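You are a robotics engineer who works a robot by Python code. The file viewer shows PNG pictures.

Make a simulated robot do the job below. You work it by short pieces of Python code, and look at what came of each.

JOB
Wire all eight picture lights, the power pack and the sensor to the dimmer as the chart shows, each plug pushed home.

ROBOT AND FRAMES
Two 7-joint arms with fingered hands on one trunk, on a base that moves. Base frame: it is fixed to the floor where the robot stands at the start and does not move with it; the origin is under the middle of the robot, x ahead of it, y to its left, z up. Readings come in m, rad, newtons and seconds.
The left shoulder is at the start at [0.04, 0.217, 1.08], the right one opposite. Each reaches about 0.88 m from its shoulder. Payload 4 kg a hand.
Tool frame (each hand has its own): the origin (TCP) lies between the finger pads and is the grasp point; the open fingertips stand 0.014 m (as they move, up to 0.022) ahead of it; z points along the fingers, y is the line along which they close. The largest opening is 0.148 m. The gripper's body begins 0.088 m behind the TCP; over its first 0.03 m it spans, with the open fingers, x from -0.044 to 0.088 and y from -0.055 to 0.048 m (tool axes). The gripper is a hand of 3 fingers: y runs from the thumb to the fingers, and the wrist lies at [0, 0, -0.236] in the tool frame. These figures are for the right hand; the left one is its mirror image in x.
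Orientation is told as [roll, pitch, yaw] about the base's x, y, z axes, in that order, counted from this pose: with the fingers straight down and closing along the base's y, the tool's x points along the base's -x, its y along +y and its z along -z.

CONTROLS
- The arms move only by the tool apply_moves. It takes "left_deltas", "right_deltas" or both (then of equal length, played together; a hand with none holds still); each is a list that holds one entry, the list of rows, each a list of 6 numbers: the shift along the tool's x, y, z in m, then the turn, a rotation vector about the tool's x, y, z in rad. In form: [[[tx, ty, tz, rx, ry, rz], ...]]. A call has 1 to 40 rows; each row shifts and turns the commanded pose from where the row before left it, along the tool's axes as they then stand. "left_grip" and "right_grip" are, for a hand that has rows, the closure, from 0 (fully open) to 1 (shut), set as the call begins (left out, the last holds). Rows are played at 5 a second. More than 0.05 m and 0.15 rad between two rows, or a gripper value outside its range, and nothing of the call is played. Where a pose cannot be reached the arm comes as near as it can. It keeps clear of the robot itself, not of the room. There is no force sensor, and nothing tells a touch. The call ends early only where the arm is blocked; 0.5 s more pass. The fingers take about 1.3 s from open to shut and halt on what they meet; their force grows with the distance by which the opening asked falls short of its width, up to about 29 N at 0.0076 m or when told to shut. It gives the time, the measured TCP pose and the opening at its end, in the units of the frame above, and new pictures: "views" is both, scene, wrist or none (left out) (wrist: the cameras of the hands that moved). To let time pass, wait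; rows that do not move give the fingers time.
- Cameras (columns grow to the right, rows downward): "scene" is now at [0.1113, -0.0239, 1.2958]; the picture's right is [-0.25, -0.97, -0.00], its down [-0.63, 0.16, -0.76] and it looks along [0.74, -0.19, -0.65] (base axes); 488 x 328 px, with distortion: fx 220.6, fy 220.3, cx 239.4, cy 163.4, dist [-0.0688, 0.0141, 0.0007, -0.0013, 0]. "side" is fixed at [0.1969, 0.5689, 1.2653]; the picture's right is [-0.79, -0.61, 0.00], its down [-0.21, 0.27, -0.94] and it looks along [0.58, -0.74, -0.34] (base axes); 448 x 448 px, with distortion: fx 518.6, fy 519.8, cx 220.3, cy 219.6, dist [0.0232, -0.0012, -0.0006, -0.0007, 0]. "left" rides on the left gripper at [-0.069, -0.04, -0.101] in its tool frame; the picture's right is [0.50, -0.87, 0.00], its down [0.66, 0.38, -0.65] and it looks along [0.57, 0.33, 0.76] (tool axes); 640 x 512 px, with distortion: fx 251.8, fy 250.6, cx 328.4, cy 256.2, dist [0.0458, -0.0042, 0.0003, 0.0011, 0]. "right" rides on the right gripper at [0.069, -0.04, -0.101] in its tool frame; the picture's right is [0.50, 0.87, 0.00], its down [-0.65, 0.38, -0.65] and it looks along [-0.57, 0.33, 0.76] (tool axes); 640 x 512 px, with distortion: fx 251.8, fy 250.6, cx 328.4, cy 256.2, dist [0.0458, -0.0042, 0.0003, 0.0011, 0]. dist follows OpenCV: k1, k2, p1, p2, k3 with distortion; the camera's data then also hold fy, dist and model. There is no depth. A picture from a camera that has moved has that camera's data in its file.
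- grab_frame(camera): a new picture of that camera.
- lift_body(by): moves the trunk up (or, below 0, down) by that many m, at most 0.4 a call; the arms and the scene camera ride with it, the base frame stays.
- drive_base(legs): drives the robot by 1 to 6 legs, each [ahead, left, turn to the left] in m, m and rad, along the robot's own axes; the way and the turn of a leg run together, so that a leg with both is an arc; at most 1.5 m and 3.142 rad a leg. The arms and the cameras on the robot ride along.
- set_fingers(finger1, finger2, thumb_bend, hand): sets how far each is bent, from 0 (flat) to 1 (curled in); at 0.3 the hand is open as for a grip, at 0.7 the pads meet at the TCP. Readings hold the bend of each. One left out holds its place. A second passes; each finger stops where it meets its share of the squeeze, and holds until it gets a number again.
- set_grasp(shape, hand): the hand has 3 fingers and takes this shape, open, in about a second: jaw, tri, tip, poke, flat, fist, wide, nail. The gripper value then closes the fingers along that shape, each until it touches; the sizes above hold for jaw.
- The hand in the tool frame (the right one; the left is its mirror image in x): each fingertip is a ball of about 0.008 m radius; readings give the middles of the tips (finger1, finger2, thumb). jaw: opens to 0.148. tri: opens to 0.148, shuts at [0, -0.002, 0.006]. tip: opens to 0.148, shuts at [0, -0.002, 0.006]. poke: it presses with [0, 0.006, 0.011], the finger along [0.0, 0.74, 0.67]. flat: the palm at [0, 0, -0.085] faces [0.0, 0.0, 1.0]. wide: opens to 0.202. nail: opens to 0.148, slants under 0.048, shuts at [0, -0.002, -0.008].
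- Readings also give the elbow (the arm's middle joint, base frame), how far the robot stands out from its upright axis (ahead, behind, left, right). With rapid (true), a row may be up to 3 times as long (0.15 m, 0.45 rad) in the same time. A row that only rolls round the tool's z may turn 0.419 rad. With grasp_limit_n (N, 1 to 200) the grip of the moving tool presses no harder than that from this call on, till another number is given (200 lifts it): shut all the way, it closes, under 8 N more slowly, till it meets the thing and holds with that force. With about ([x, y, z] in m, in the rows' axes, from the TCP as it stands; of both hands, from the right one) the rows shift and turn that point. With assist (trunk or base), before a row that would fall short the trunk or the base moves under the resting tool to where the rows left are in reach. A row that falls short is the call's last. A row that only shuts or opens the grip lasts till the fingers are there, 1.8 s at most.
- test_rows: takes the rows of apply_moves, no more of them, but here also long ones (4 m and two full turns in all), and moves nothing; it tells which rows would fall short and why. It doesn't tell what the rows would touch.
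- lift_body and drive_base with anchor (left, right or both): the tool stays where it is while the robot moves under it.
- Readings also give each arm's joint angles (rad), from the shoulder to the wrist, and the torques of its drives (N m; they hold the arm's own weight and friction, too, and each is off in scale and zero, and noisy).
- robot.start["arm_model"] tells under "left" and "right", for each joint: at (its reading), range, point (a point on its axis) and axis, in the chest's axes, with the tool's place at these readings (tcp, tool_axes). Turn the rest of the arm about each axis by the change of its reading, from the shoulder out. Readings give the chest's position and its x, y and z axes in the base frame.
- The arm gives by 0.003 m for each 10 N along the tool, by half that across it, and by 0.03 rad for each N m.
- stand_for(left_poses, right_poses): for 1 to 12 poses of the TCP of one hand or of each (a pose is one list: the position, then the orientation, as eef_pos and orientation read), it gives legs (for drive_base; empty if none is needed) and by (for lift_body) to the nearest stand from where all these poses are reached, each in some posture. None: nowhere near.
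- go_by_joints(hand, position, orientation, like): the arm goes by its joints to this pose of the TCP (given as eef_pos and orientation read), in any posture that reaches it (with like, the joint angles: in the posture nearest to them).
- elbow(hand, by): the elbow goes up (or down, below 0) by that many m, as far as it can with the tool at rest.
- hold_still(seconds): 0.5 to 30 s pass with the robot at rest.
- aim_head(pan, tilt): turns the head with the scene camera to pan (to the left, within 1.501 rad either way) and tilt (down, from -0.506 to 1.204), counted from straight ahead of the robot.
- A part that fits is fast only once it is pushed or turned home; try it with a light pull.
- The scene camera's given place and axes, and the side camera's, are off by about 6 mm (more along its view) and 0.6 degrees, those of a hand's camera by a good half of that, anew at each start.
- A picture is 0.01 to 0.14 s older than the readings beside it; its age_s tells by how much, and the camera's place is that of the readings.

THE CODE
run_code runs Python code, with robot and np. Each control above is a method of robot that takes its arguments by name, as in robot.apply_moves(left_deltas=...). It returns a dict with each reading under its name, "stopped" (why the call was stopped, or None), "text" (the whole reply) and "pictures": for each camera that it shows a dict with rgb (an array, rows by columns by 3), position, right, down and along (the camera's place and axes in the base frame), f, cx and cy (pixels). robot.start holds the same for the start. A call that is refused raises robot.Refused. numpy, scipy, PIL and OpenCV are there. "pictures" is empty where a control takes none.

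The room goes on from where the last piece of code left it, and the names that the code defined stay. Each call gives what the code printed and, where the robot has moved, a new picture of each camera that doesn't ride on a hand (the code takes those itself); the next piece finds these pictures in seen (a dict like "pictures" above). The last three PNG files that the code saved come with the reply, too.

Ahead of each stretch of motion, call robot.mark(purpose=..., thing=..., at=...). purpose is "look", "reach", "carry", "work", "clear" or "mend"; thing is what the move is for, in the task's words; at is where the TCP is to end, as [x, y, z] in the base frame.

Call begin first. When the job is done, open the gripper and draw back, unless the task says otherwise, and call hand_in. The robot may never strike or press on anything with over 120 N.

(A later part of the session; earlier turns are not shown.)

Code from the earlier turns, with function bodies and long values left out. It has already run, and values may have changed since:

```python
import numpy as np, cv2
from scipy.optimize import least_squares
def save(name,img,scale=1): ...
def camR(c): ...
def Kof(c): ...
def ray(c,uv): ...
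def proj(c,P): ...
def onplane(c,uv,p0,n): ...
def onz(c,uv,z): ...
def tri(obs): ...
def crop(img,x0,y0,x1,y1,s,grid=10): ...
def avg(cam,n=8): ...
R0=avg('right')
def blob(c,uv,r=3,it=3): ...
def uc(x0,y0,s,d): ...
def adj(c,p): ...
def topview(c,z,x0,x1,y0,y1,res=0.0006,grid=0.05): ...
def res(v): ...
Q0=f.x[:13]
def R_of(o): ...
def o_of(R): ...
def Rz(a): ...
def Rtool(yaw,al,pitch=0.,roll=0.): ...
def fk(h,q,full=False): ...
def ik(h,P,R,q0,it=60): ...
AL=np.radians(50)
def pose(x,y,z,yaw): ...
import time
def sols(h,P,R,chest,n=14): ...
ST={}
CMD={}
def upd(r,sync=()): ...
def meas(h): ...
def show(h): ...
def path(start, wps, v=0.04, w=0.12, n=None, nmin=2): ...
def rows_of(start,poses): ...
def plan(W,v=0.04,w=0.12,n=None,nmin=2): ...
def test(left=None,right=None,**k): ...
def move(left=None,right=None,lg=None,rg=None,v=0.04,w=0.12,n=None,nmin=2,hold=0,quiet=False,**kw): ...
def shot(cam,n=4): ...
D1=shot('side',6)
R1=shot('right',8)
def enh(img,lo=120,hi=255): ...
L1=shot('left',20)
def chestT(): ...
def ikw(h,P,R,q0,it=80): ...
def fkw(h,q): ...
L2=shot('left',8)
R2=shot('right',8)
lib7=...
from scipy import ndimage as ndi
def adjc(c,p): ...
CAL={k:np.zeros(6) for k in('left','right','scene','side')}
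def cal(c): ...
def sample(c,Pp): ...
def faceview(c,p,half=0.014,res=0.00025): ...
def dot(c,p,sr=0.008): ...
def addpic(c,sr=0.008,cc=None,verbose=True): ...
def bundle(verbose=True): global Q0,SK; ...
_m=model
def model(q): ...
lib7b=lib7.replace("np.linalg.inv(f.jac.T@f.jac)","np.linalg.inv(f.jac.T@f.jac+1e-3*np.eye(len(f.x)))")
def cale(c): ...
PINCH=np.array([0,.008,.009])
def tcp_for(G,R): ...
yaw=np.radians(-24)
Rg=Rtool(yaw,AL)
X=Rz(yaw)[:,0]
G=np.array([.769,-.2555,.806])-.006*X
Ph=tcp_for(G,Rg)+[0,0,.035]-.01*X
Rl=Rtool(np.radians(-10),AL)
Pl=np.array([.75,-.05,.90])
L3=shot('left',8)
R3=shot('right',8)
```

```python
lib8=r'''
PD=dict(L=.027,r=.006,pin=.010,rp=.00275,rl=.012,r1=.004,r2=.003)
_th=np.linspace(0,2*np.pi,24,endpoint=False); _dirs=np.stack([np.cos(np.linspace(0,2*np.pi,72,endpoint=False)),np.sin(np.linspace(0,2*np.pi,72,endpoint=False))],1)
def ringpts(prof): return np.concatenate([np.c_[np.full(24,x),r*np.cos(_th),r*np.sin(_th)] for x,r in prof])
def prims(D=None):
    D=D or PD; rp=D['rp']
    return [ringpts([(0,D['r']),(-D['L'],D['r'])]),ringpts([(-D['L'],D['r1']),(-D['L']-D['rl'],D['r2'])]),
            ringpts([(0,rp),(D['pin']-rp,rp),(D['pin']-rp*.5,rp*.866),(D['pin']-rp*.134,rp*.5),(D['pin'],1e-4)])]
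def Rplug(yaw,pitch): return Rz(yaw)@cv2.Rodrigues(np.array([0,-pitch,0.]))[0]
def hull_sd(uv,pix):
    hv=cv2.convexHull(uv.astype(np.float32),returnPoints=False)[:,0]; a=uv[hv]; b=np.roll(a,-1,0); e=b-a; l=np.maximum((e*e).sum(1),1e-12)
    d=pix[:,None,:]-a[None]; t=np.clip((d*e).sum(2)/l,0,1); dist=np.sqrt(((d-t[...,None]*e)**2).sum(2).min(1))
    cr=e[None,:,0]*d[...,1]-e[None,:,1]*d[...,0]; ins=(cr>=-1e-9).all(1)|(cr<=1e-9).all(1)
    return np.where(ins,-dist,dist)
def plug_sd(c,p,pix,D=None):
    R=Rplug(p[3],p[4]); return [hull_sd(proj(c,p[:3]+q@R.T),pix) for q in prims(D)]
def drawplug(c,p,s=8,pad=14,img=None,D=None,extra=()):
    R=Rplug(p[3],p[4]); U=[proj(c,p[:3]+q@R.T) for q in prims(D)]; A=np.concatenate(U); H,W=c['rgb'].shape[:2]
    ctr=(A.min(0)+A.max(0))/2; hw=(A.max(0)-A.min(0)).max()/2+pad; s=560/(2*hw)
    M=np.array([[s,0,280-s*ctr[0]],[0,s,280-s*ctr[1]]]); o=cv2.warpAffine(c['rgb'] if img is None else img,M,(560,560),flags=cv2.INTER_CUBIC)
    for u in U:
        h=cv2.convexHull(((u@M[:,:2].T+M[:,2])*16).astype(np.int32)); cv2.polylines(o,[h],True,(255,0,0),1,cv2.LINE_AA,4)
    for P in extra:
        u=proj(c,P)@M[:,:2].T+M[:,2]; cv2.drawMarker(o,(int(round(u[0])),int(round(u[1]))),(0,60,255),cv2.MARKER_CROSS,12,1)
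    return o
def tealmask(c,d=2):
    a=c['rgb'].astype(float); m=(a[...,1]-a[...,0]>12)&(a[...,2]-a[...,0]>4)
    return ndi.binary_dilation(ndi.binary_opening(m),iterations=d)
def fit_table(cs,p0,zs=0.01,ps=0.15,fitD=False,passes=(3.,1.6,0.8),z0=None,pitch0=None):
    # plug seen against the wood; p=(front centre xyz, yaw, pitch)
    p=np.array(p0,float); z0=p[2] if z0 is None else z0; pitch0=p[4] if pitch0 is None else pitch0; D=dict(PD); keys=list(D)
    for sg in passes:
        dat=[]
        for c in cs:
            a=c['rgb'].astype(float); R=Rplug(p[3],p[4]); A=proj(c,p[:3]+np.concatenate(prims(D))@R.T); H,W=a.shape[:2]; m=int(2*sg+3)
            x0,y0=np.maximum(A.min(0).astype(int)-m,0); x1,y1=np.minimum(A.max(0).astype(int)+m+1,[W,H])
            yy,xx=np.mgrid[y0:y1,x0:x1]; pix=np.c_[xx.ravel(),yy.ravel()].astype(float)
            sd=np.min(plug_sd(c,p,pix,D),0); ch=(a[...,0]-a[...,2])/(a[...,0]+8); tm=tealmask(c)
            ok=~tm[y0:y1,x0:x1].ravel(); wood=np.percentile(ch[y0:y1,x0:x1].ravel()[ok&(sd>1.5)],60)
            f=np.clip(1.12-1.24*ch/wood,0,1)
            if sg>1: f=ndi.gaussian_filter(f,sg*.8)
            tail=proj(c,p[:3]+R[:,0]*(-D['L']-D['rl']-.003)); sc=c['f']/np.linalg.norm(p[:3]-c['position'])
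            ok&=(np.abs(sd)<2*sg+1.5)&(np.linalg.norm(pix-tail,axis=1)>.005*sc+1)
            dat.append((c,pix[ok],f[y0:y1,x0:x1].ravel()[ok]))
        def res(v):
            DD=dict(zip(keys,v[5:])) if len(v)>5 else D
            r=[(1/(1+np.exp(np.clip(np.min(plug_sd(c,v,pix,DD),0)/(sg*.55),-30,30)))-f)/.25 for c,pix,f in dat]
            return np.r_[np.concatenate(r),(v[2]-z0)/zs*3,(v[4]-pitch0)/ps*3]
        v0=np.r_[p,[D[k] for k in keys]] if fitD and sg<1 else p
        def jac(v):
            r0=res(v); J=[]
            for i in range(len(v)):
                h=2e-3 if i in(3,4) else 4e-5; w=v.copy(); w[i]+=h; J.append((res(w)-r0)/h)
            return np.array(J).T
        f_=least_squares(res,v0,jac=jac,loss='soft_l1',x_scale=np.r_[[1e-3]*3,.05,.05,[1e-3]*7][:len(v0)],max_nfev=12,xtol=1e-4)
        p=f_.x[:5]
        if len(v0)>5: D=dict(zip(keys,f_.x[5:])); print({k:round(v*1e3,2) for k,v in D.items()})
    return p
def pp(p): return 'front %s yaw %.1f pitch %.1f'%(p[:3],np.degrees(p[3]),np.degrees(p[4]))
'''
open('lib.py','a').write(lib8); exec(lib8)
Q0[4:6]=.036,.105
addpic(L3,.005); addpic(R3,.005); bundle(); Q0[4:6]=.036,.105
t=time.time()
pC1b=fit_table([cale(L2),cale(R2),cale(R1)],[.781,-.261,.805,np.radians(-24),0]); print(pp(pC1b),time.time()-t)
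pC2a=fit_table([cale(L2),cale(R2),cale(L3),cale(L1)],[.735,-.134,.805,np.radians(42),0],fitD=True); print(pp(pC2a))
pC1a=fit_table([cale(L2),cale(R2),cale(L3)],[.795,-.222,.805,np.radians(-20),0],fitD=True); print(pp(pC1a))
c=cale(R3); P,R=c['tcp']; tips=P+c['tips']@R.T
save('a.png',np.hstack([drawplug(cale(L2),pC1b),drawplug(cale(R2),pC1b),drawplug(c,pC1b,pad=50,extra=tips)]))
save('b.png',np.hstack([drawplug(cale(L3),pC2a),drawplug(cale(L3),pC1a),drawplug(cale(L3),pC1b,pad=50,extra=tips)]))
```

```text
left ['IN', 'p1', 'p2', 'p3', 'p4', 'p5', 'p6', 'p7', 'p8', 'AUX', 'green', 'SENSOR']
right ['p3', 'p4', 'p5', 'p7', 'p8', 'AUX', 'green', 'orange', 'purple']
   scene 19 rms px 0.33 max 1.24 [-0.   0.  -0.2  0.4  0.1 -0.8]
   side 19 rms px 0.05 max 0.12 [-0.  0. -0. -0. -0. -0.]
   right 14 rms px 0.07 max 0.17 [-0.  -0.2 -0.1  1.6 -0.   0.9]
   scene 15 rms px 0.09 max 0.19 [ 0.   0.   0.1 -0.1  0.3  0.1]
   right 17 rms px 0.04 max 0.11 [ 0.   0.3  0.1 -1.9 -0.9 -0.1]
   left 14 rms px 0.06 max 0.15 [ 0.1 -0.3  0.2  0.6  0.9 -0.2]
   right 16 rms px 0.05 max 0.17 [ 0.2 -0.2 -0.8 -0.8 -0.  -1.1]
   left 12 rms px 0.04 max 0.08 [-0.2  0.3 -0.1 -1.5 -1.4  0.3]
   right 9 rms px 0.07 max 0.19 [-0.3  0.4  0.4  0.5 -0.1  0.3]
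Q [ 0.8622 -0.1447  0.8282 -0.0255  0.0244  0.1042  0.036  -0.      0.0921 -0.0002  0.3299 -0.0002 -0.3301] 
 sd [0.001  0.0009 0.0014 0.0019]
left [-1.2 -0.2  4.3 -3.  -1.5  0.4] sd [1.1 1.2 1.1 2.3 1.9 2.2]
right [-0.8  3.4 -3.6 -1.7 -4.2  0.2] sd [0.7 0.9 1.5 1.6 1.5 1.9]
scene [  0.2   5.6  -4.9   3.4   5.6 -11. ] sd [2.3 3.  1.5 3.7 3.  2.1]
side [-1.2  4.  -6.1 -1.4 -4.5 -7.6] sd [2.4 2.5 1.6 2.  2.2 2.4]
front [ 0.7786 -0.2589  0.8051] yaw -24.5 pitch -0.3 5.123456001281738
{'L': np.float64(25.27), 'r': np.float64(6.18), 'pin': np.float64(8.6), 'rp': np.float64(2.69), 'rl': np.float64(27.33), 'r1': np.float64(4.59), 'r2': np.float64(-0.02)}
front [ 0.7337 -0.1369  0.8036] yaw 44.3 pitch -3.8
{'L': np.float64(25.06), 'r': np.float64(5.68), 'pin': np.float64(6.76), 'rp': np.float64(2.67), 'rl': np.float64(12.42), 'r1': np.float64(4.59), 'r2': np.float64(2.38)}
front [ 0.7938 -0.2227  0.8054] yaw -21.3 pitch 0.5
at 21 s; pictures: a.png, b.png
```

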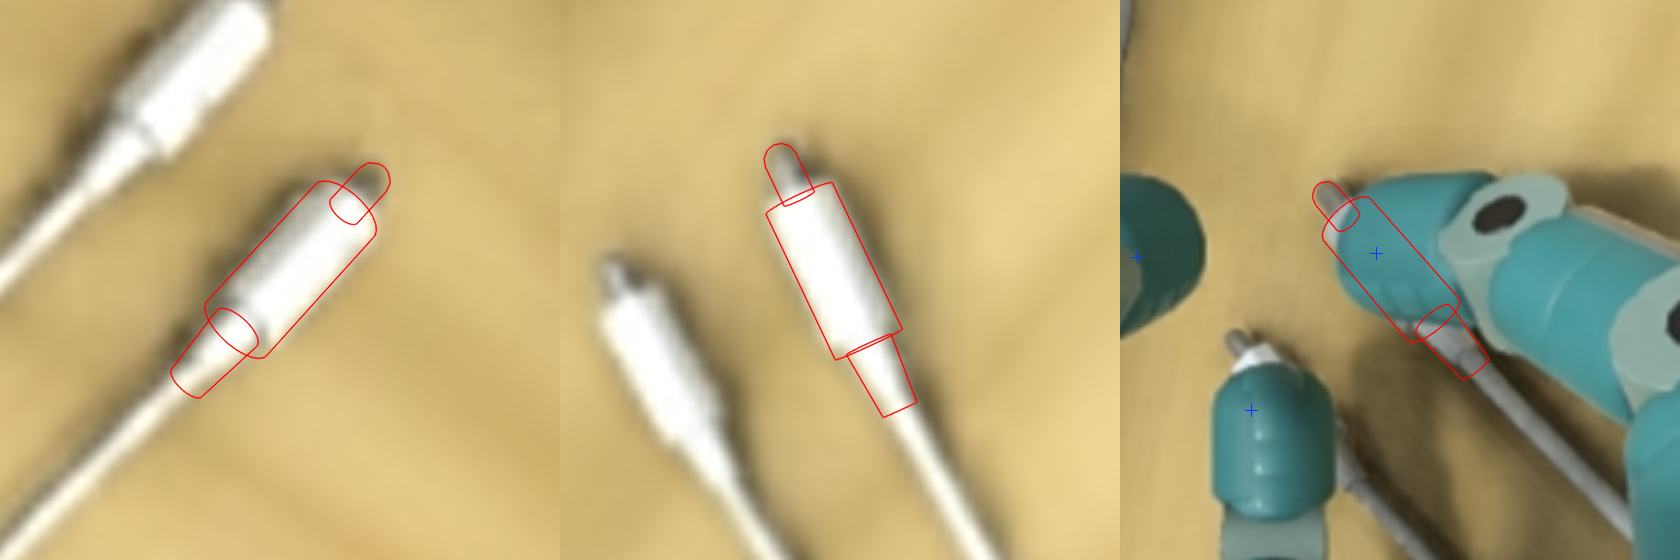

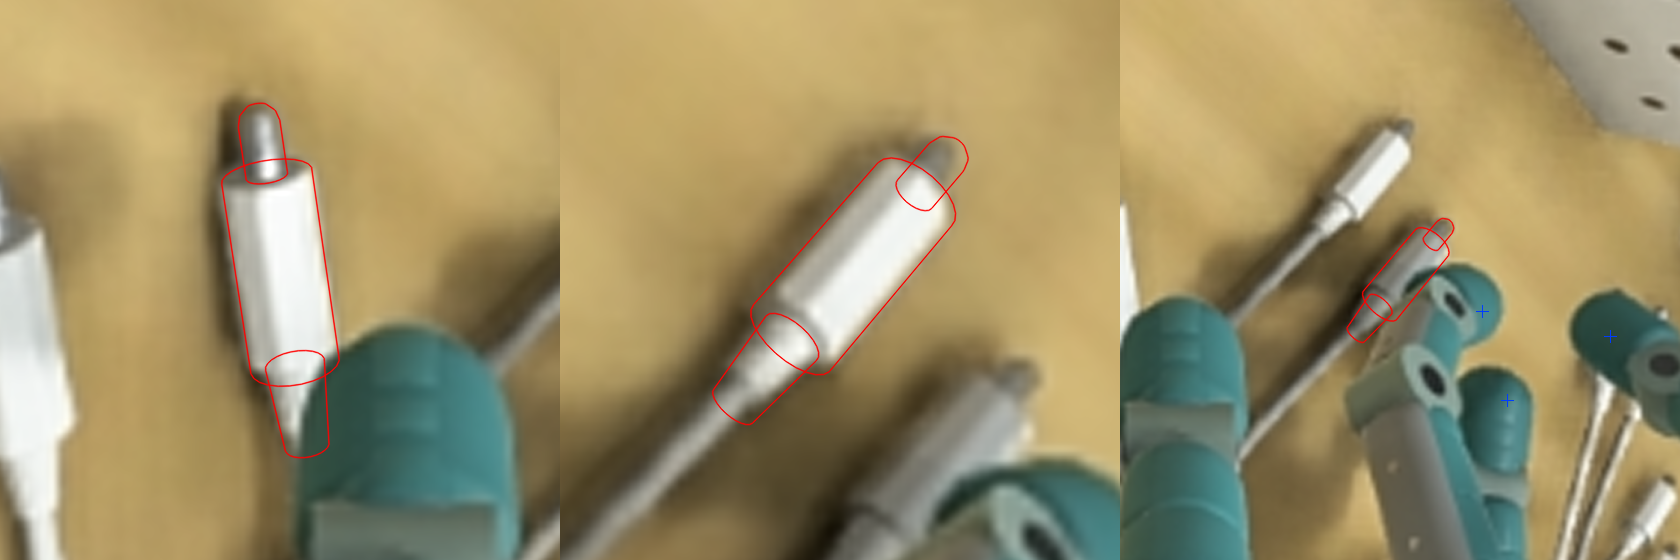

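```python
for c in(R0,R1,R2,R3,L1,L2,L3):
    if 'tcp' in c:
        P,R=c['tcp']; print(c['cam'],1e3*R.T@(c['position']-P),(R.T@camR(c)).T.ravel(),np.round(c.get('e',np.zeros(6))*1e3,1))
c=cal(R3); P,R=c['tcp']
def tipsr(r): return np.array([[r*.866,r*.5,.006],[-r*.866,r*.5,.006],[0,-r,.006]])
print(proj(c,P+c['tips']@R.T),proj(c,P+tipsr(.0197)@R.T),proj(R3,P+tipsr(.0197)@R.T))
def drawtips(c,T,box,s):
    P,R=c['tcp']; o=crop(c['rgb'],*box,s,20)
    for t in T:
        w=P+R@t; d=w-c['position']; e1=np.cross(d,[0,0,1]);e1/=np.linalg.norm(e1);e2=np.cross(d,e1);e2/=np.linalg.norm(e2)
        u=proj(c,w+.008*(np.cos(_th)[:,None]*e1+np.sin(_th)[:,None]*e2)); u=(u-box[:2]+.5)*s-.5
        cv2.polylines(o,[(u*16).astype(np.int32)],True,(255,0,0),1,cv2.LINE_AA,4)
    return o
save('a.png',drawtips(c,tipsr(.0197),(260,180,410,300),8))
save('b.png',np.vstack([drawtips(cal(R2),tipsr(.082),(100,110,580,380),3),drawtips(cal(L2),tipsr(.082),(80,110,560,380),3)]))
```

```text
right [ 69.2605 -39.3691 -99.9716] [ 0.5011  0.8654 -0.0014 -0.6552  0.3783 -0.654  -0.5654  0.3286  0.7565] [ 0.   0.3  0.1 -1.9 -0.9 -0.1]
right [  69.0126  -38.2192 -100.7715] [ 0.5001  0.866  -0.0009 -0.6559  0.3781 -0.6534 -0.5655  0.3274  0.757 ] [ 0.2 -0.2 -0.8 -0.8 -0.  -1.1]
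right [  70.5895  -37.9751 -100.7899] [ 0.5015  0.8652 -0.0006 -0.6553  0.3794 -0.6532 -0.5649  0.3279  0.7572] [-0.3  0.4  0.4  0.5 -0.1  0.3]
left [-70.8    -39.9005 -99.54  ] [ 0.4995 -0.8663 -0.0017  0.6524  0.3774 -0.6572  0.57    0.3272  0.7537] [0. 0. 0. 0. 0. 0.]
left [-67.9568 -37.8094 -99.4516] [ 0.5017 -0.865  -0.0006  0.6542  0.3799 -0.654   0.5659  0.3277  0.7565] [ 0.1 -0.3  0.2  0.6  0.9 -0.2]
left [-67.4053 -38.9838 -98.8476] [ 0.5014 -0.8652 -0.0009  0.6549  0.3802 -0.6531  0.5654  0.3269  0.7573] [-0.2  0.3 -0.1 -1.5 -1.4  0.3]
[[358.8553 216.4691]
 [324.3414 259.6151]
 [293.1017 217.6528]] [[359.0424 217.3307]
 [326.3793 259.8048]
 [293.0268 217.3232]] [[357.1963 223.4823]
 [323.8536 266.2067]
 [289.3152 223.4112]]
at 21 s; pictures: a.png, b.png
```

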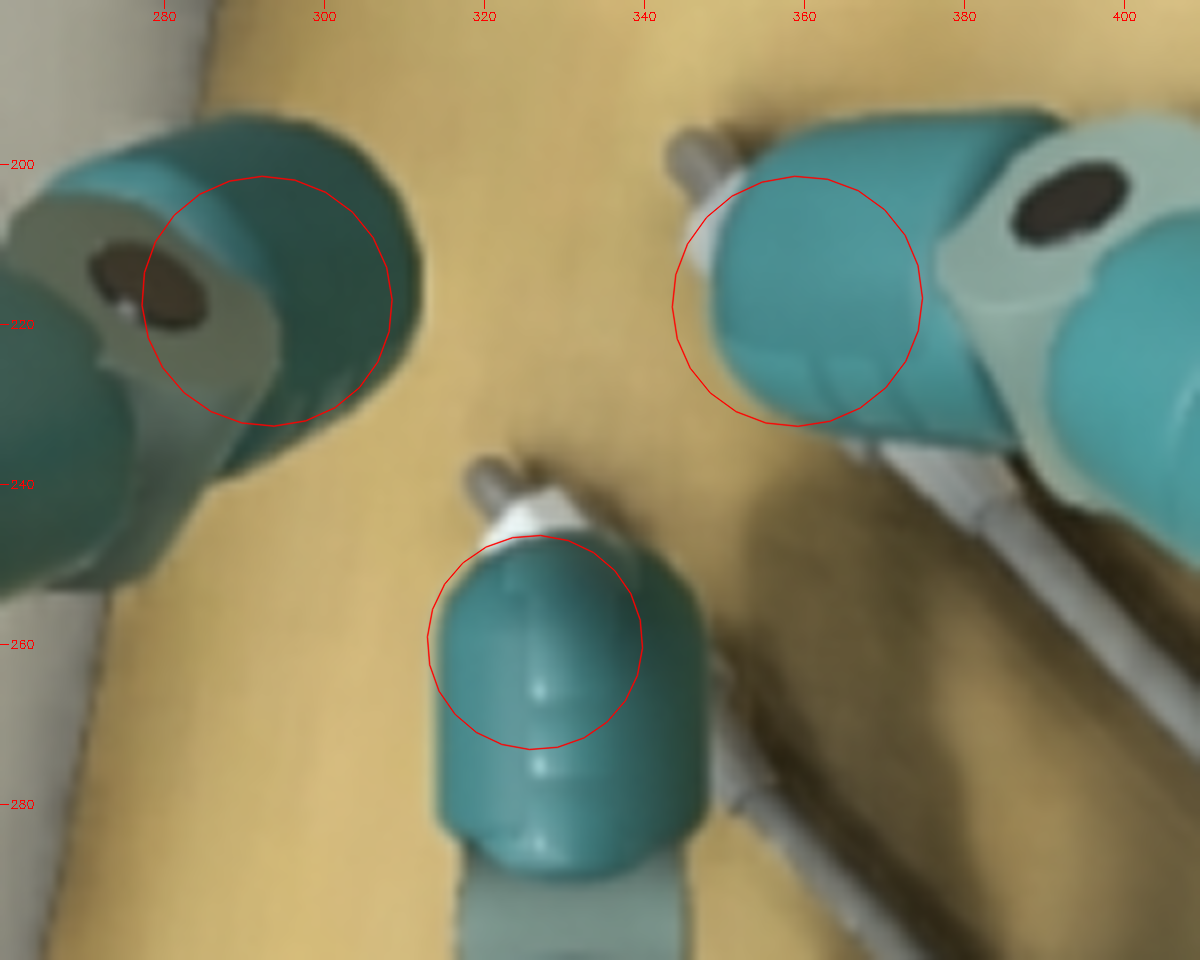

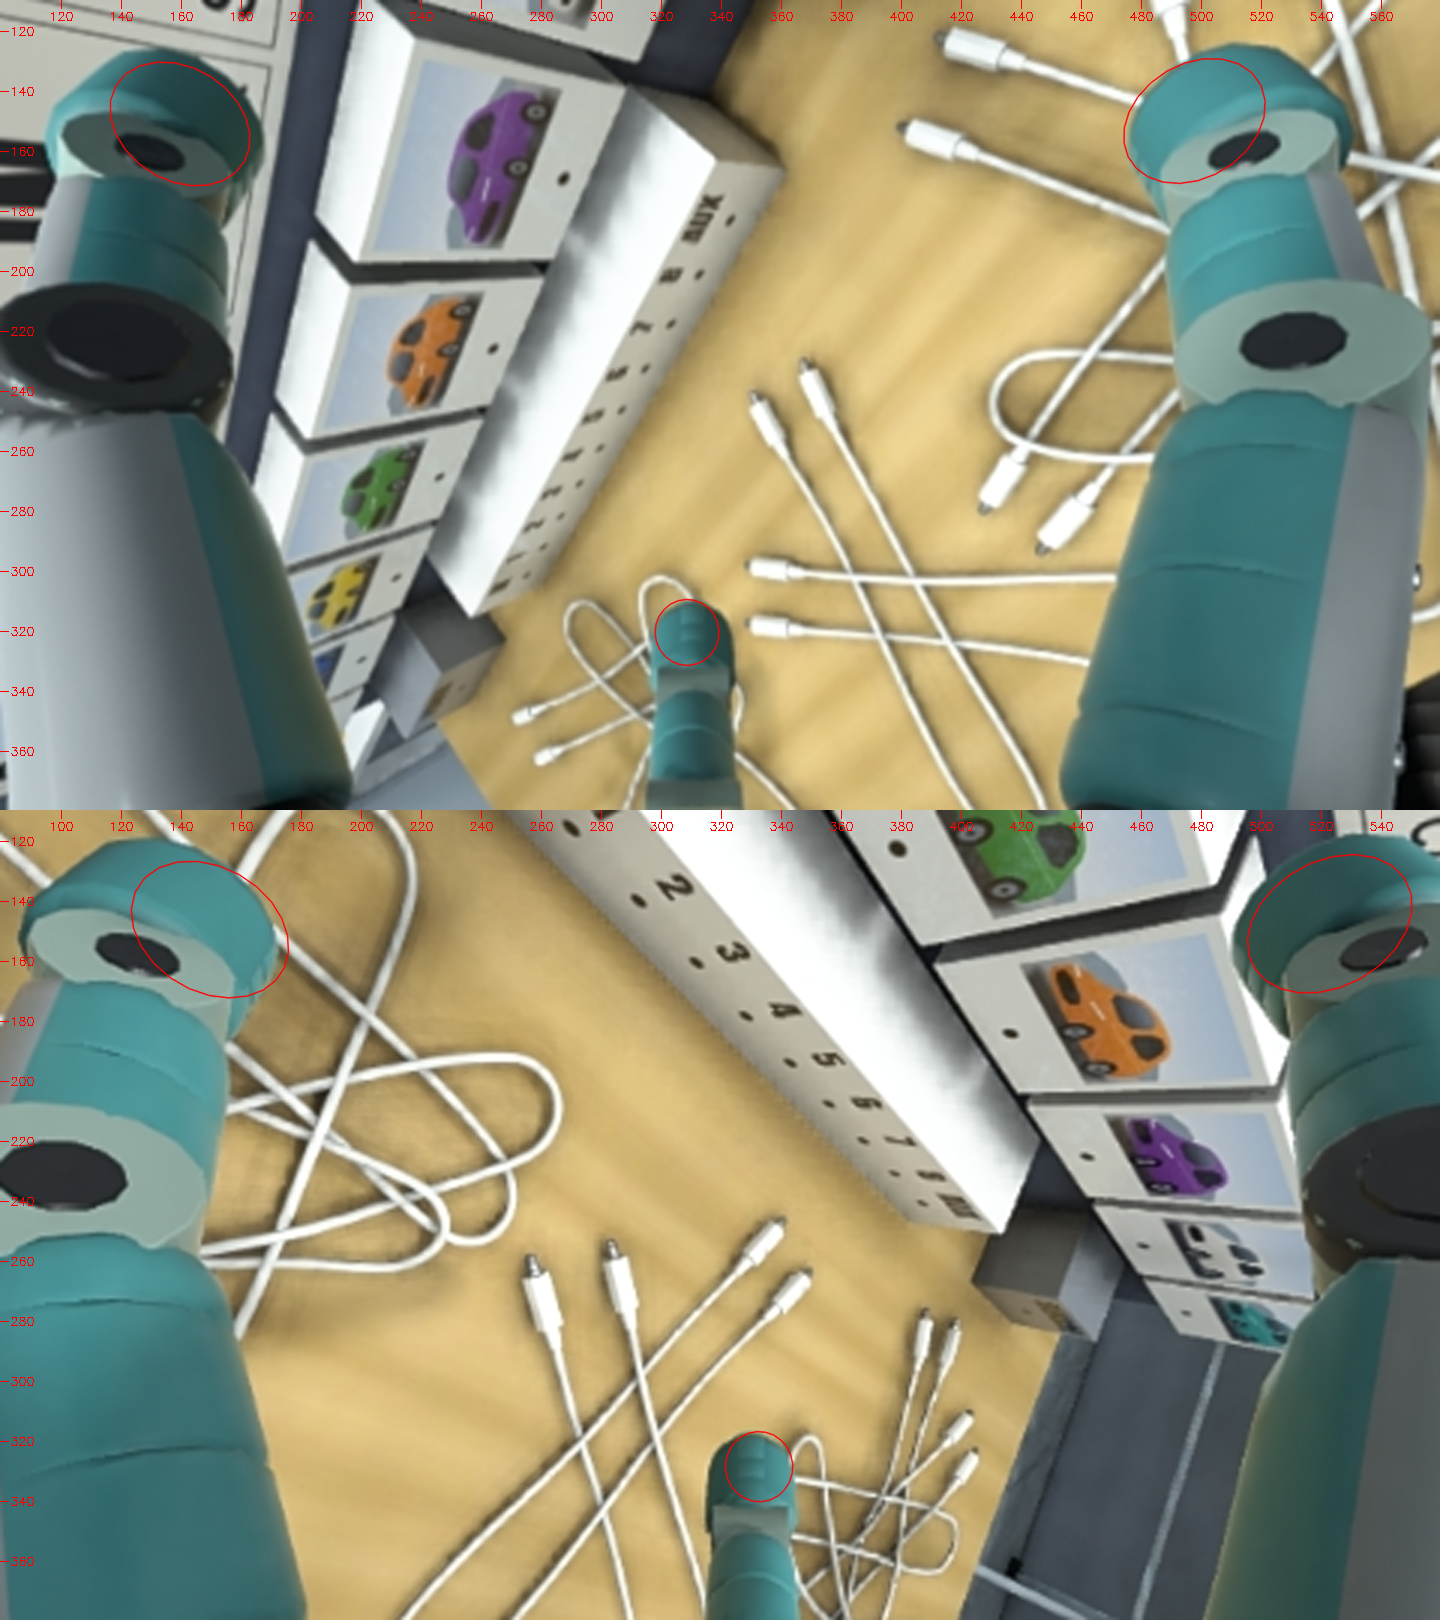

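```python
lib9=r'''
def mount(h):
    s=1 if h=='right' else -1; a=np.radians(40.8)
    rad=np.array([s*.8660,-.5,0]); al=-np.sin(a)*rad+np.cos(a)*np.array([0,0,1.]); dn=-np.cos(a)*rad-np.sin(a)*np.array([0,0,1.])
    return .08*rad+[0,0,-.101],np.stack([np.cross(dn,al),dn,al],1)
def toolof(c,use_e=True):
    t,Rm=mount(c['cam']); cc=adjc(c,c['e']) if use_e and 'e' in c else c
    R=camR(cc)@Rm.T; return cc['position']-R@t,R
def to_cmd(h,c,P,R):
    # command that brings the tool (as seen in picture c, taken at the present command) to the true pose P,R
    Pt,Rt=toolof(c); Pc,Rc=CMD[h]
    return Pc+(P-Pt),R@Rt.T@Rc
'''
open('lib.py','a').write(lib9); exec(lib9)
PD.update(L=.0256,pin=.009,rp=.00275,r=.006)
pC1b=fit_table([cale(L2),cale(R2),cale(R3)],pC1b,passes=(1.6,.8)); print(pp(pC1b))
print(toolof(R3)[0],meas('right')[0],CMD['right'][0])
PINCH=np.array([0,.008,.006])
p=pC1b; X=Rz(p[3])[:,0]; Rg=Rtool(p[3],AL)
G=p[:3]-.020*X; G[2]=.7995+.008+.0014
Pc,Rc=to_cmd('right',R3,tcp_for(G,Rg),Rg); print(Pc-CMD['right'][0])
robot.mark(purpose='reach',thing='plug of the middle cable for the white car light',at=list(map(float,Pc)))
r=move(right=[(Pc+[0,0,.012],Rc),(Pc,Rc)],v=.012)
L4=shot('left',6);R4=shot('right',6); print(toolof(R4)[0]-tcp_for(G,Rg))
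c=cal(R4);P,R=toolof(R4); tips=P+R4['tips']@R.T; print(tips)
save('a.png',np.hstack([drawplug(cal(R4),p,pad=40,extra=tips),drawplug(cal(L4),p,pad=25,extra=tips)]),1.4)
```

```text
front [ 0.7787 -0.259   0.8045] yaw -24.2 pitch -1.8
[ 0.7524 -0.2489  0.8519] [ 0.7538 -0.2486  0.8538] [ 0.7528 -0.2483  0.8529]
[ 0.0085 -0.0021 -0.033 ]
right t=22.2 pos [ 0.762  -0.2516  0.82  ] m-c mm [ 0.7 -1.2  0.1] rot [0.003 0.    0.003] gap 0.0233 q [ 1.47  0.26 -2.03  1.89  1.28 -2.06 -0.19] elb [ 0.6  -0.43  1.1 ]
   tips [[17.3, 9.6, 6.3], [-17.3, 8.6, 5.7], [-0.1, -19.6, 5.9]] bend [0.64, 0.64, 0.64]
[ 0.0005 -0.001   0.0005]
[[ 0.7532 -0.2673  0.808 ]
 [ 0.7674 -0.2357  0.8092]
 [ 0.7771 -0.2589  0.8306]]
at 22 s; pictures: scene, side, a.png
```

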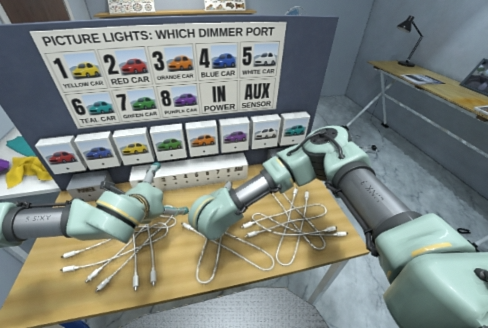

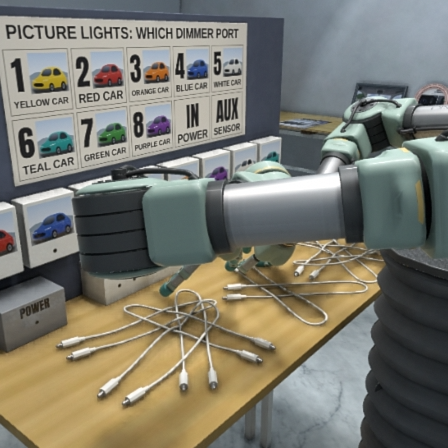

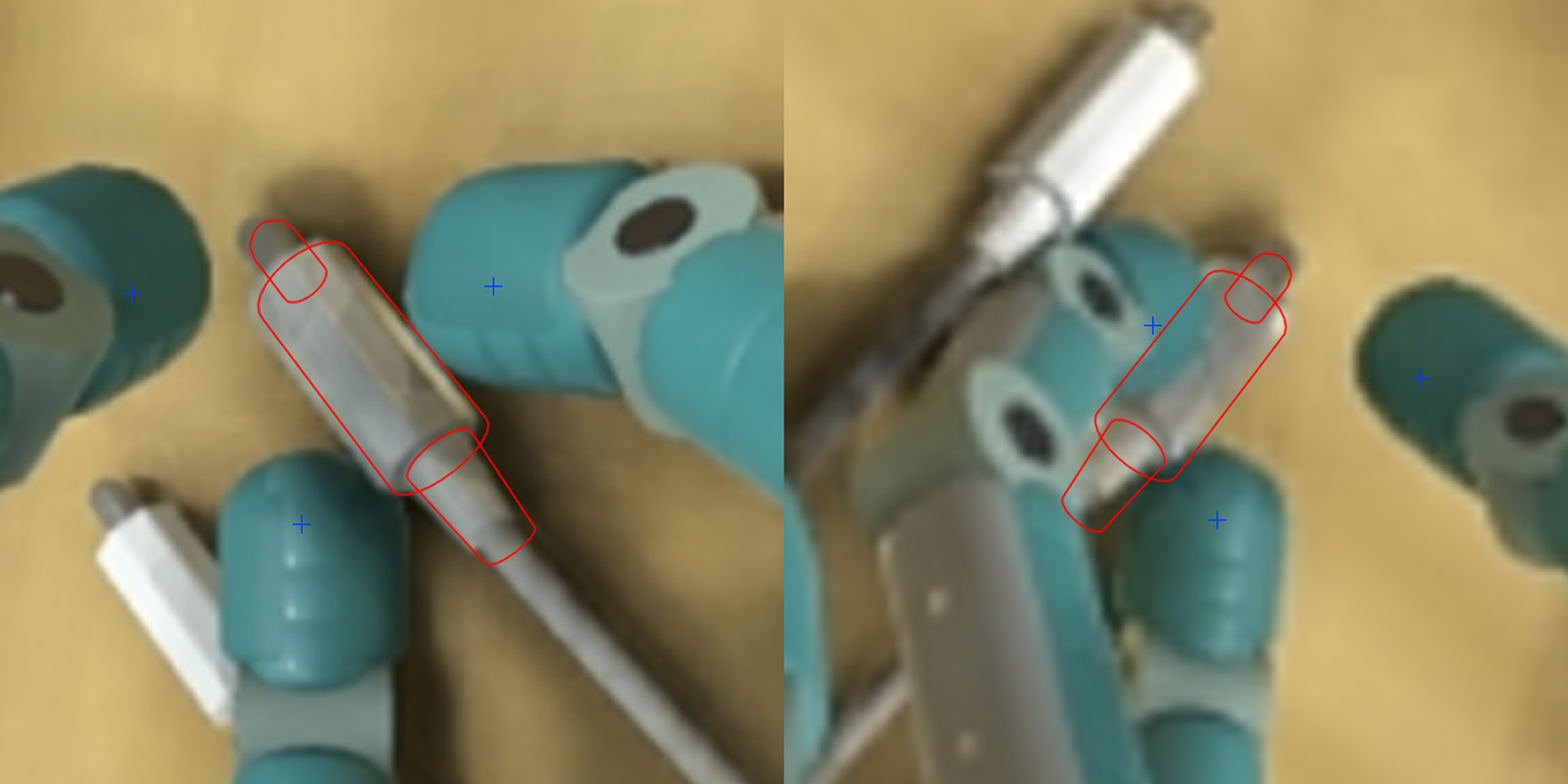

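```python
Pc,Rc=CMD['right']
r=move(right=[(Pc+[0,0,-.002],Rc)],n=1); print(ST['right_joint torques'])
R5=shot('right',2); print(toolof(R5)[0]-toolof(R4)[0])
r=move(right=[CMD['right']],n=1,rg=1.0,grasp_limit_n=20); print(r['text'])
L5=shot('left',6);R5=shot('right',6); print(toolof(R5)[0]-toolof(R4)[0])
P,R=toolof(R5); tips=P+R5['tips']@R.T; print(tips)
save('a.png',np.hstack([drawplug(cal(R5),p,pad=40,extra=tips),drawplug(cal(L5),p,pad=25,extra=tips)]),1.4)
```

```text
right t=23.0 pos [ 0.7613 -0.2502  0.8189] m-c mm [0.  0.2 1. ] rot [ 0.005 -0.     0.003] gap 0.0236 q [ 1.46  0.26 -2.03  1.89  1.28 -2.06 -0.19] elb [ 0.6  -0.43  1.09]
   tips [[17.1, 9.4, 6.8], [-16.0, 8.7, 6.1], [-0.1, -19.6, 5.9]] bend [0.64, 0.64, 0.64]
[15.23, -0.02, 5.34, 0.74, -0.35, -0.16, -0.05]
[-0.0013  0.0006 -0.0023]
right t=24.9 pos [ 0.7611 -0.2514  0.8186] m-c mm [-0.2 -1.   0.7] rot [0.003 0.    0.003] gap 0.0052 q [ 1.46  0.26 -2.03  1.89  1.28 -2.06 -0.19] elb [ 0.6  -0.43  1.09]
   tips [[8.4, 3.1, 5.5], [-10.1, 3.0, 4.1], [-0.2, -2.8, 3.2]] bend [0.7, 0.69, 0.73]
time_s: 24.9
left_eef_pos: [0.7494, -0.0484, 0.8999]
left_orientation: [-0.872, 0.002, 1.395]
left_finger_gap: 0.1479
left_shape: jaw
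left_bend: [0.3, 0.3, 0.3]
left_fingertips: [[-0.0708, 0.041, 0.0056], [0.0711, 0.041, 0.0066], [-0.0005, -0.0821, 0.007]]
left_joint angles: [1.405, 0.616, -1.709, 2.215, 0.951, -1.688, -1.061]
left_joint torques: [15.33, 1.18, 4.91, 0.37, -0.72, -0.15, -0.13]
left_elbow: [0.5513, 0.2582, 1.0915]
right_eef_pos: [0.7611, -0.2514, 0.8186]
right_orientation: [-0.872, -0.001, 1.152]
right_finger_gap: 0.0052
right_shape: jaw
right_bend: [0.7, 0.69, 0.73]
right_fingertips: [[0.0084, 0.0031, 0.0055], [-0.0101, 0.003, 0.0041], [-0.0002, -0.0028, 0.0032]]
right_joint angles: [1.463, 0.265, -2.033, 1.89, 1.276, -2.061, -0.194]
right_joint torques: [16.49, -0.71, 5.81, 0.52, -0.46, -0.52, -0.07]
right_elbow: [0.5958, -0.4335, 1.0928]
right joints allow a turn about the tool's z of: [4.538, -2.967]
trunk travel left (down, up): [-0.32, 0.186]
robot x, y, heading: [0.2036, -0.1448, 0.003]
stands out: [0.617, 0.276, 0.47, 0.353]
chest position: [0.2064, -0.1426, 1.1455]
chest axes: [[1.0, 0.0001, -0.0045], [-0.0001, 1.0, -0.0005], [0.0045, 0.0005, 1.0]]
head pan, tilt: [-0.251, 0.703]
[-0.0007 -0.     -0.002 ]
[[ 0.7593 -0.2606  0.8115]
 [ 0.7659 -0.2433  0.8125]
 [ 0.7647 -0.2536  0.8175]]
at 25 s; pictures: scene, side, a.png
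```

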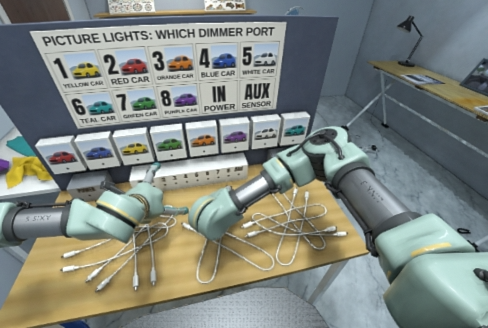

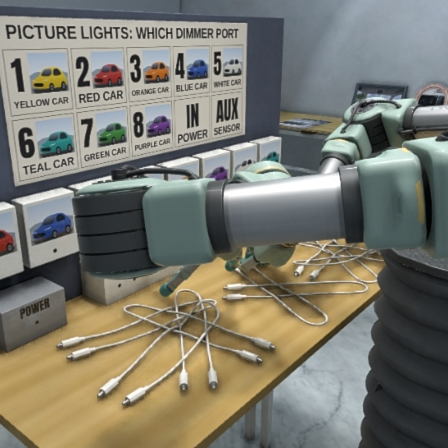

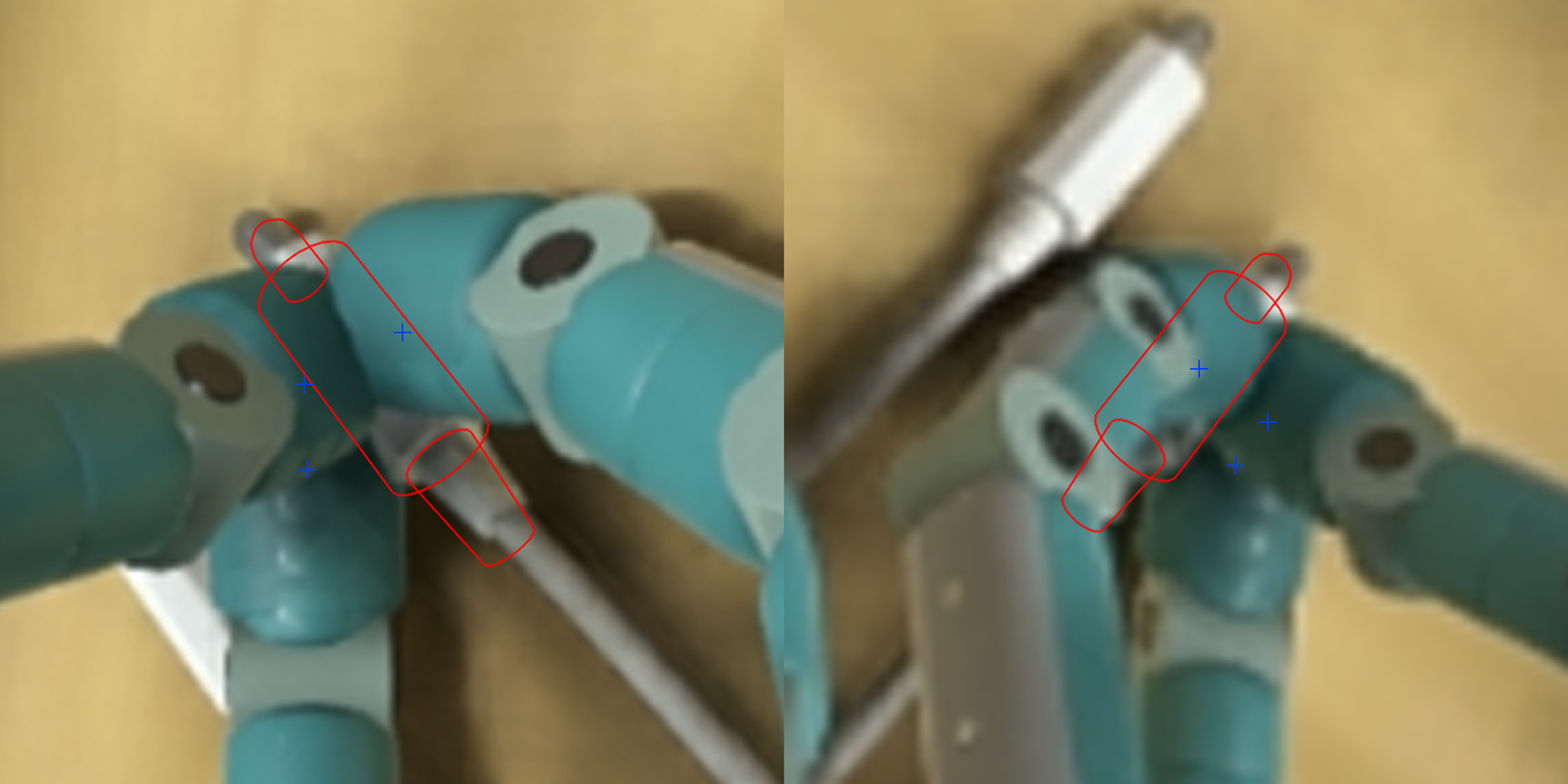

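```python
robot.mark(purpose='mend',thing='plug of the middle cable: grip anew',at=list(map(float,CMD['right'][0])))
r=move(right=[CMD['right']],n=1,rg=0.86)
R6=shot('right',4); L6=shot('left',4)
p2=fit_table([cal(R6)],p,zs=1e-4,ps=.01,z0=.8052,pitch0=0,passes=(1.6,.8)); print(pp(p2))
P,R=toolof(R6); tips=P+R6['tips']@R.T; print(tips, Rz(p2[3]).T@(p2[:3]-(P+R@PINCH)))
save('a.png',np.hstack([drawplug(cal(R6),p2,pad=40,extra=tips),drawplug(cal(L6),p2,pad=25,extra=tips)]),1.4)
```

```text
right t=26.3 pos [ 0.7613 -0.2516  0.8191] m-c mm [ 0.  -1.2  1.2] rot [ 0.005 -0.     0.003] gap 0.0213 q [ 1.46  0.26 -2.03  1.89  1.28 -2.06 -0.19] elb [ 0.6  -0.43  1.09]
   tips [[15.9, 9.1, 5.7], [-15.6, 9.6, 6.0], [-0.6, -18.1, 5.6]] bend [0.65, 0.65, 0.64]
front [ 0.7792 -0.2593  0.8052] yaw -24.2 pitch -0.1
[[ 0.753  -0.2661  0.8074]
 [ 0.7657 -0.2372  0.8068]
 [ 0.7756 -0.258   0.8283]] [ 0.0203  0.001  -0.0029]
at 26 s; pictures: scene, side, a.png
```

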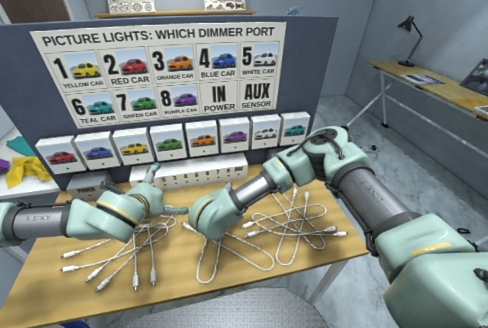

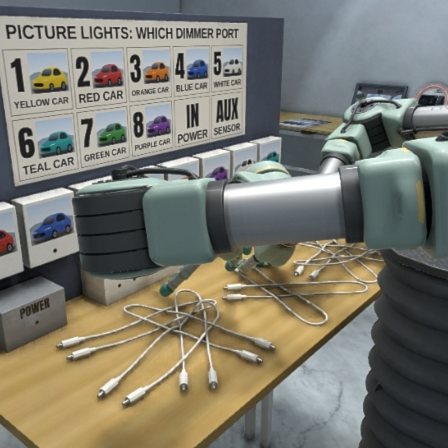

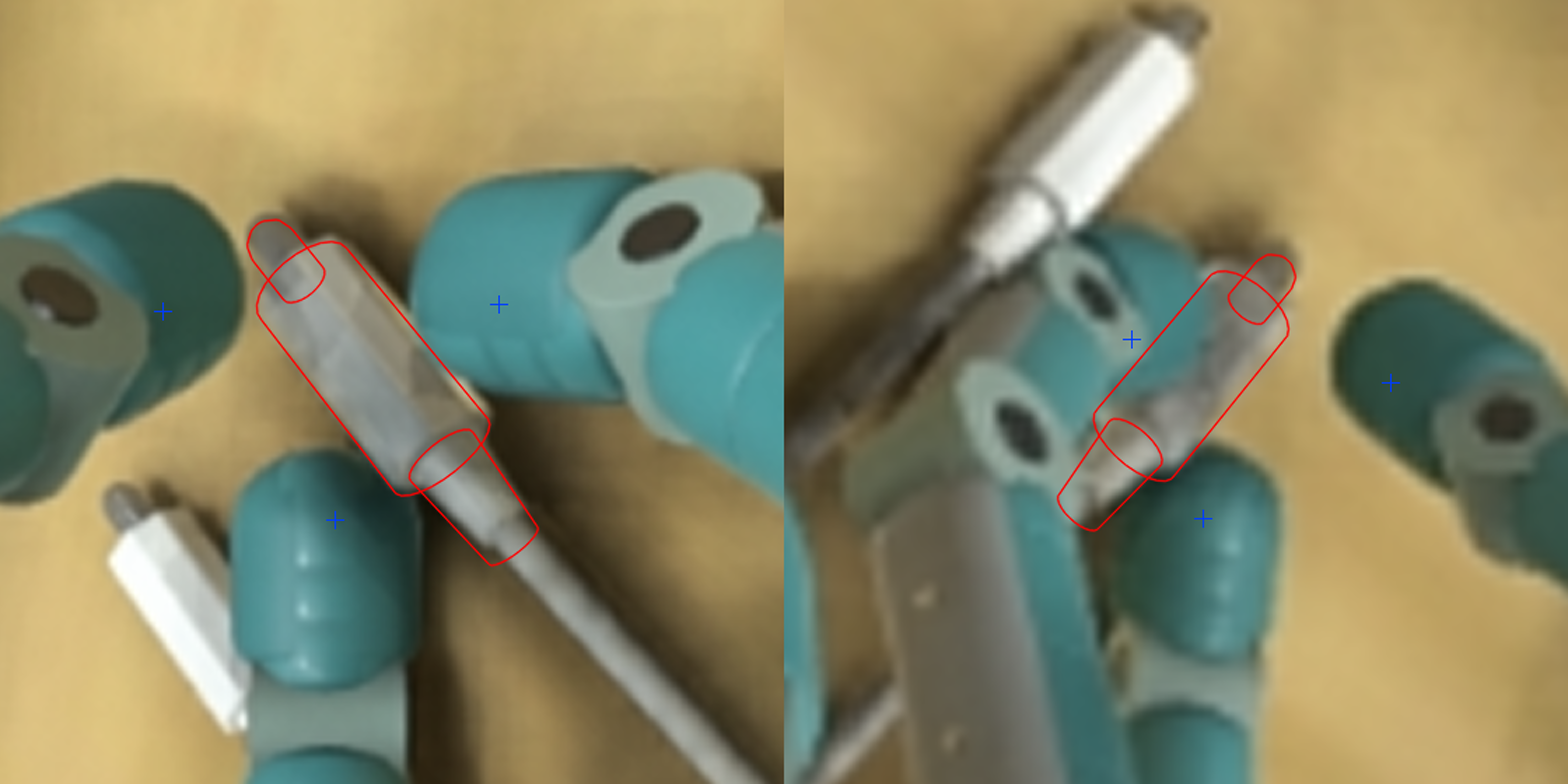

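```python
Pc,Rc=CMD['right']
r=move(right=[(Pc+[0,0,-.0012],Rc)],n=1,hold=2,rg=0.95,grasp_limit_n=15); print(ST['right_joint torques'])
R6=shot('right',4); L6=shot('left',4)
P,R=toolof(R6); tips=P+R6['tips']@R.T; print(tips)
save('a.png',np.hstack([drawplug(cal(R6),p2,pad=40,extra=tips),drawplug(cal(L6),p2,pad=25,extra=tips)]),1.4)
```

```text
right t=27.4 pos [ 0.7617 -0.2524  0.817 ] m-c mm [ 0.4 -2.   0.3] rot [0.003 0.    0.003] gap 0.0115 q [ 1.46  0.26 -2.04  1.89  1.27 -2.06 -0.19] elb [ 0.59 -0.43  1.09]
   tips [[10.3, 1.8, 4.1], [-12.0, 2.5, 4.1], [-0.6, -5.8, 0.9]] bend [0.7, 0.69, 0.68]
[16.8, -0.13, 5.99, 0.73, -0.54, -0.65, -0.02]
[[ 0.758  -0.2622  0.8134]
 [ 0.7666 -0.2416  0.8128]
 [ 0.7646 -0.2532  0.8213]]
at 27 s; pictures: scene, side, a.png
```

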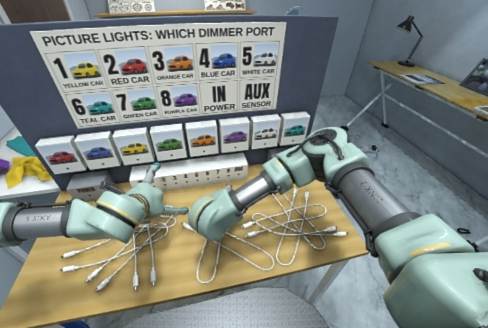

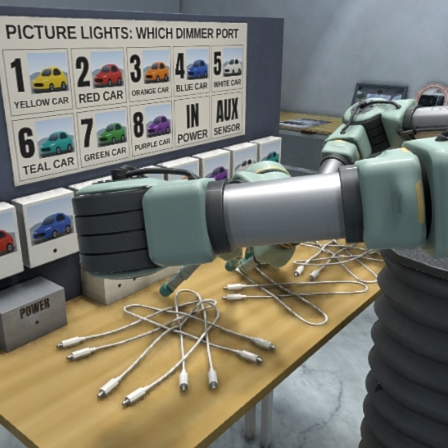

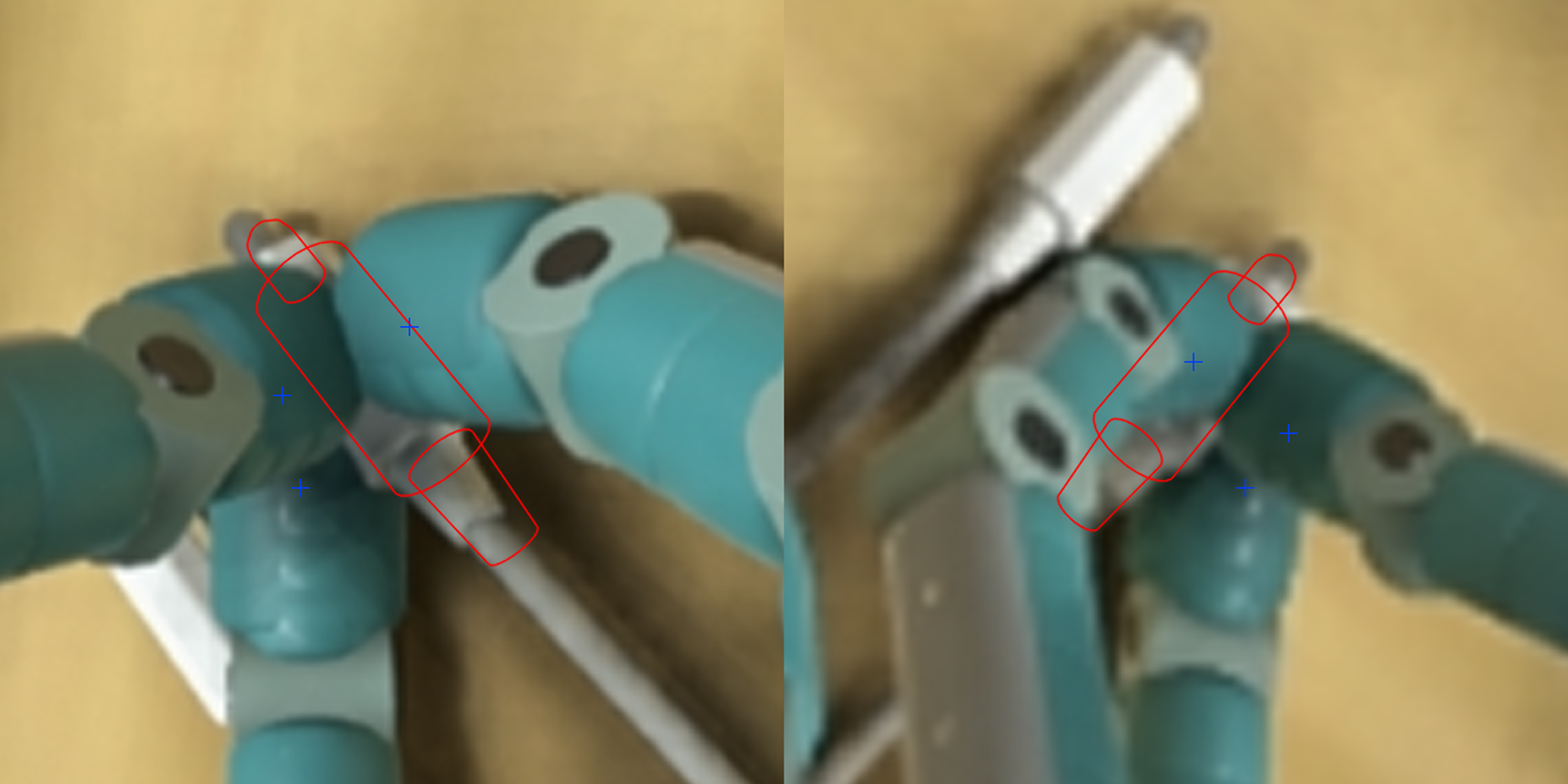

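```python
p3=fit_table([cal(R6),cal(L6)],p2+[0.001,0,.003,0,0],zs=.01,ps=.2,passes=(1.6,.8)); print(pp(p3))
save('a.png',np.hstack([drawplug(cal(R6),p3,pad=20,extra=tips),drawplug(cal(L6),p3,pad=15,extra=tips)]),1.4)
Pc,Rc=CMD['right']
robot.mark(purpose='carry',thing='plug to the white car light',at=list(map(float,Pc+[0,0,.025])))
r=move(right=[(Pc+[0,0,.025],Rc)],n=4)
R7=shot('right',4); L7=shot('left',4)
P,R=toolof(R7); tips=P+R7['tips']@R.T; print(tips)
p4=p3+[0,0,.025,0,0]
save('b.png',np.hstack([drawplug(cal(R7),p4,pad=40,extra=tips),drawplug(cal(L7),p4,pad=25,extra=tips)]),1.4)
```

```text
front [ 0.7808 -0.2589  0.8077] yaw -21.2 pitch -3.4
right t=28.8 pos [ 0.7613 -0.2516  0.8423] m-c mm [ 0.  -1.2  0.6] rot [ 0.005 -0.     0.003] gap 0.0105 q [ 1.51  0.27 -2.02  1.93  1.34 -2.09 -0.18] elb [ 0.6  -0.43  1.11]
   tips [[10.3, 1.3, 2.8], [-9.8, 1.7, 4.5], [-0.4, -4.0, 1.0]] bend [0.71, 0.7, 0.69]
[[ 0.7567 -0.2601  0.8377]
 [ 0.7659 -0.2422  0.8363]
 [ 0.7629 -0.2512  0.8429]]
at 29 s; pictures: scene, side, a.png, b.png
```

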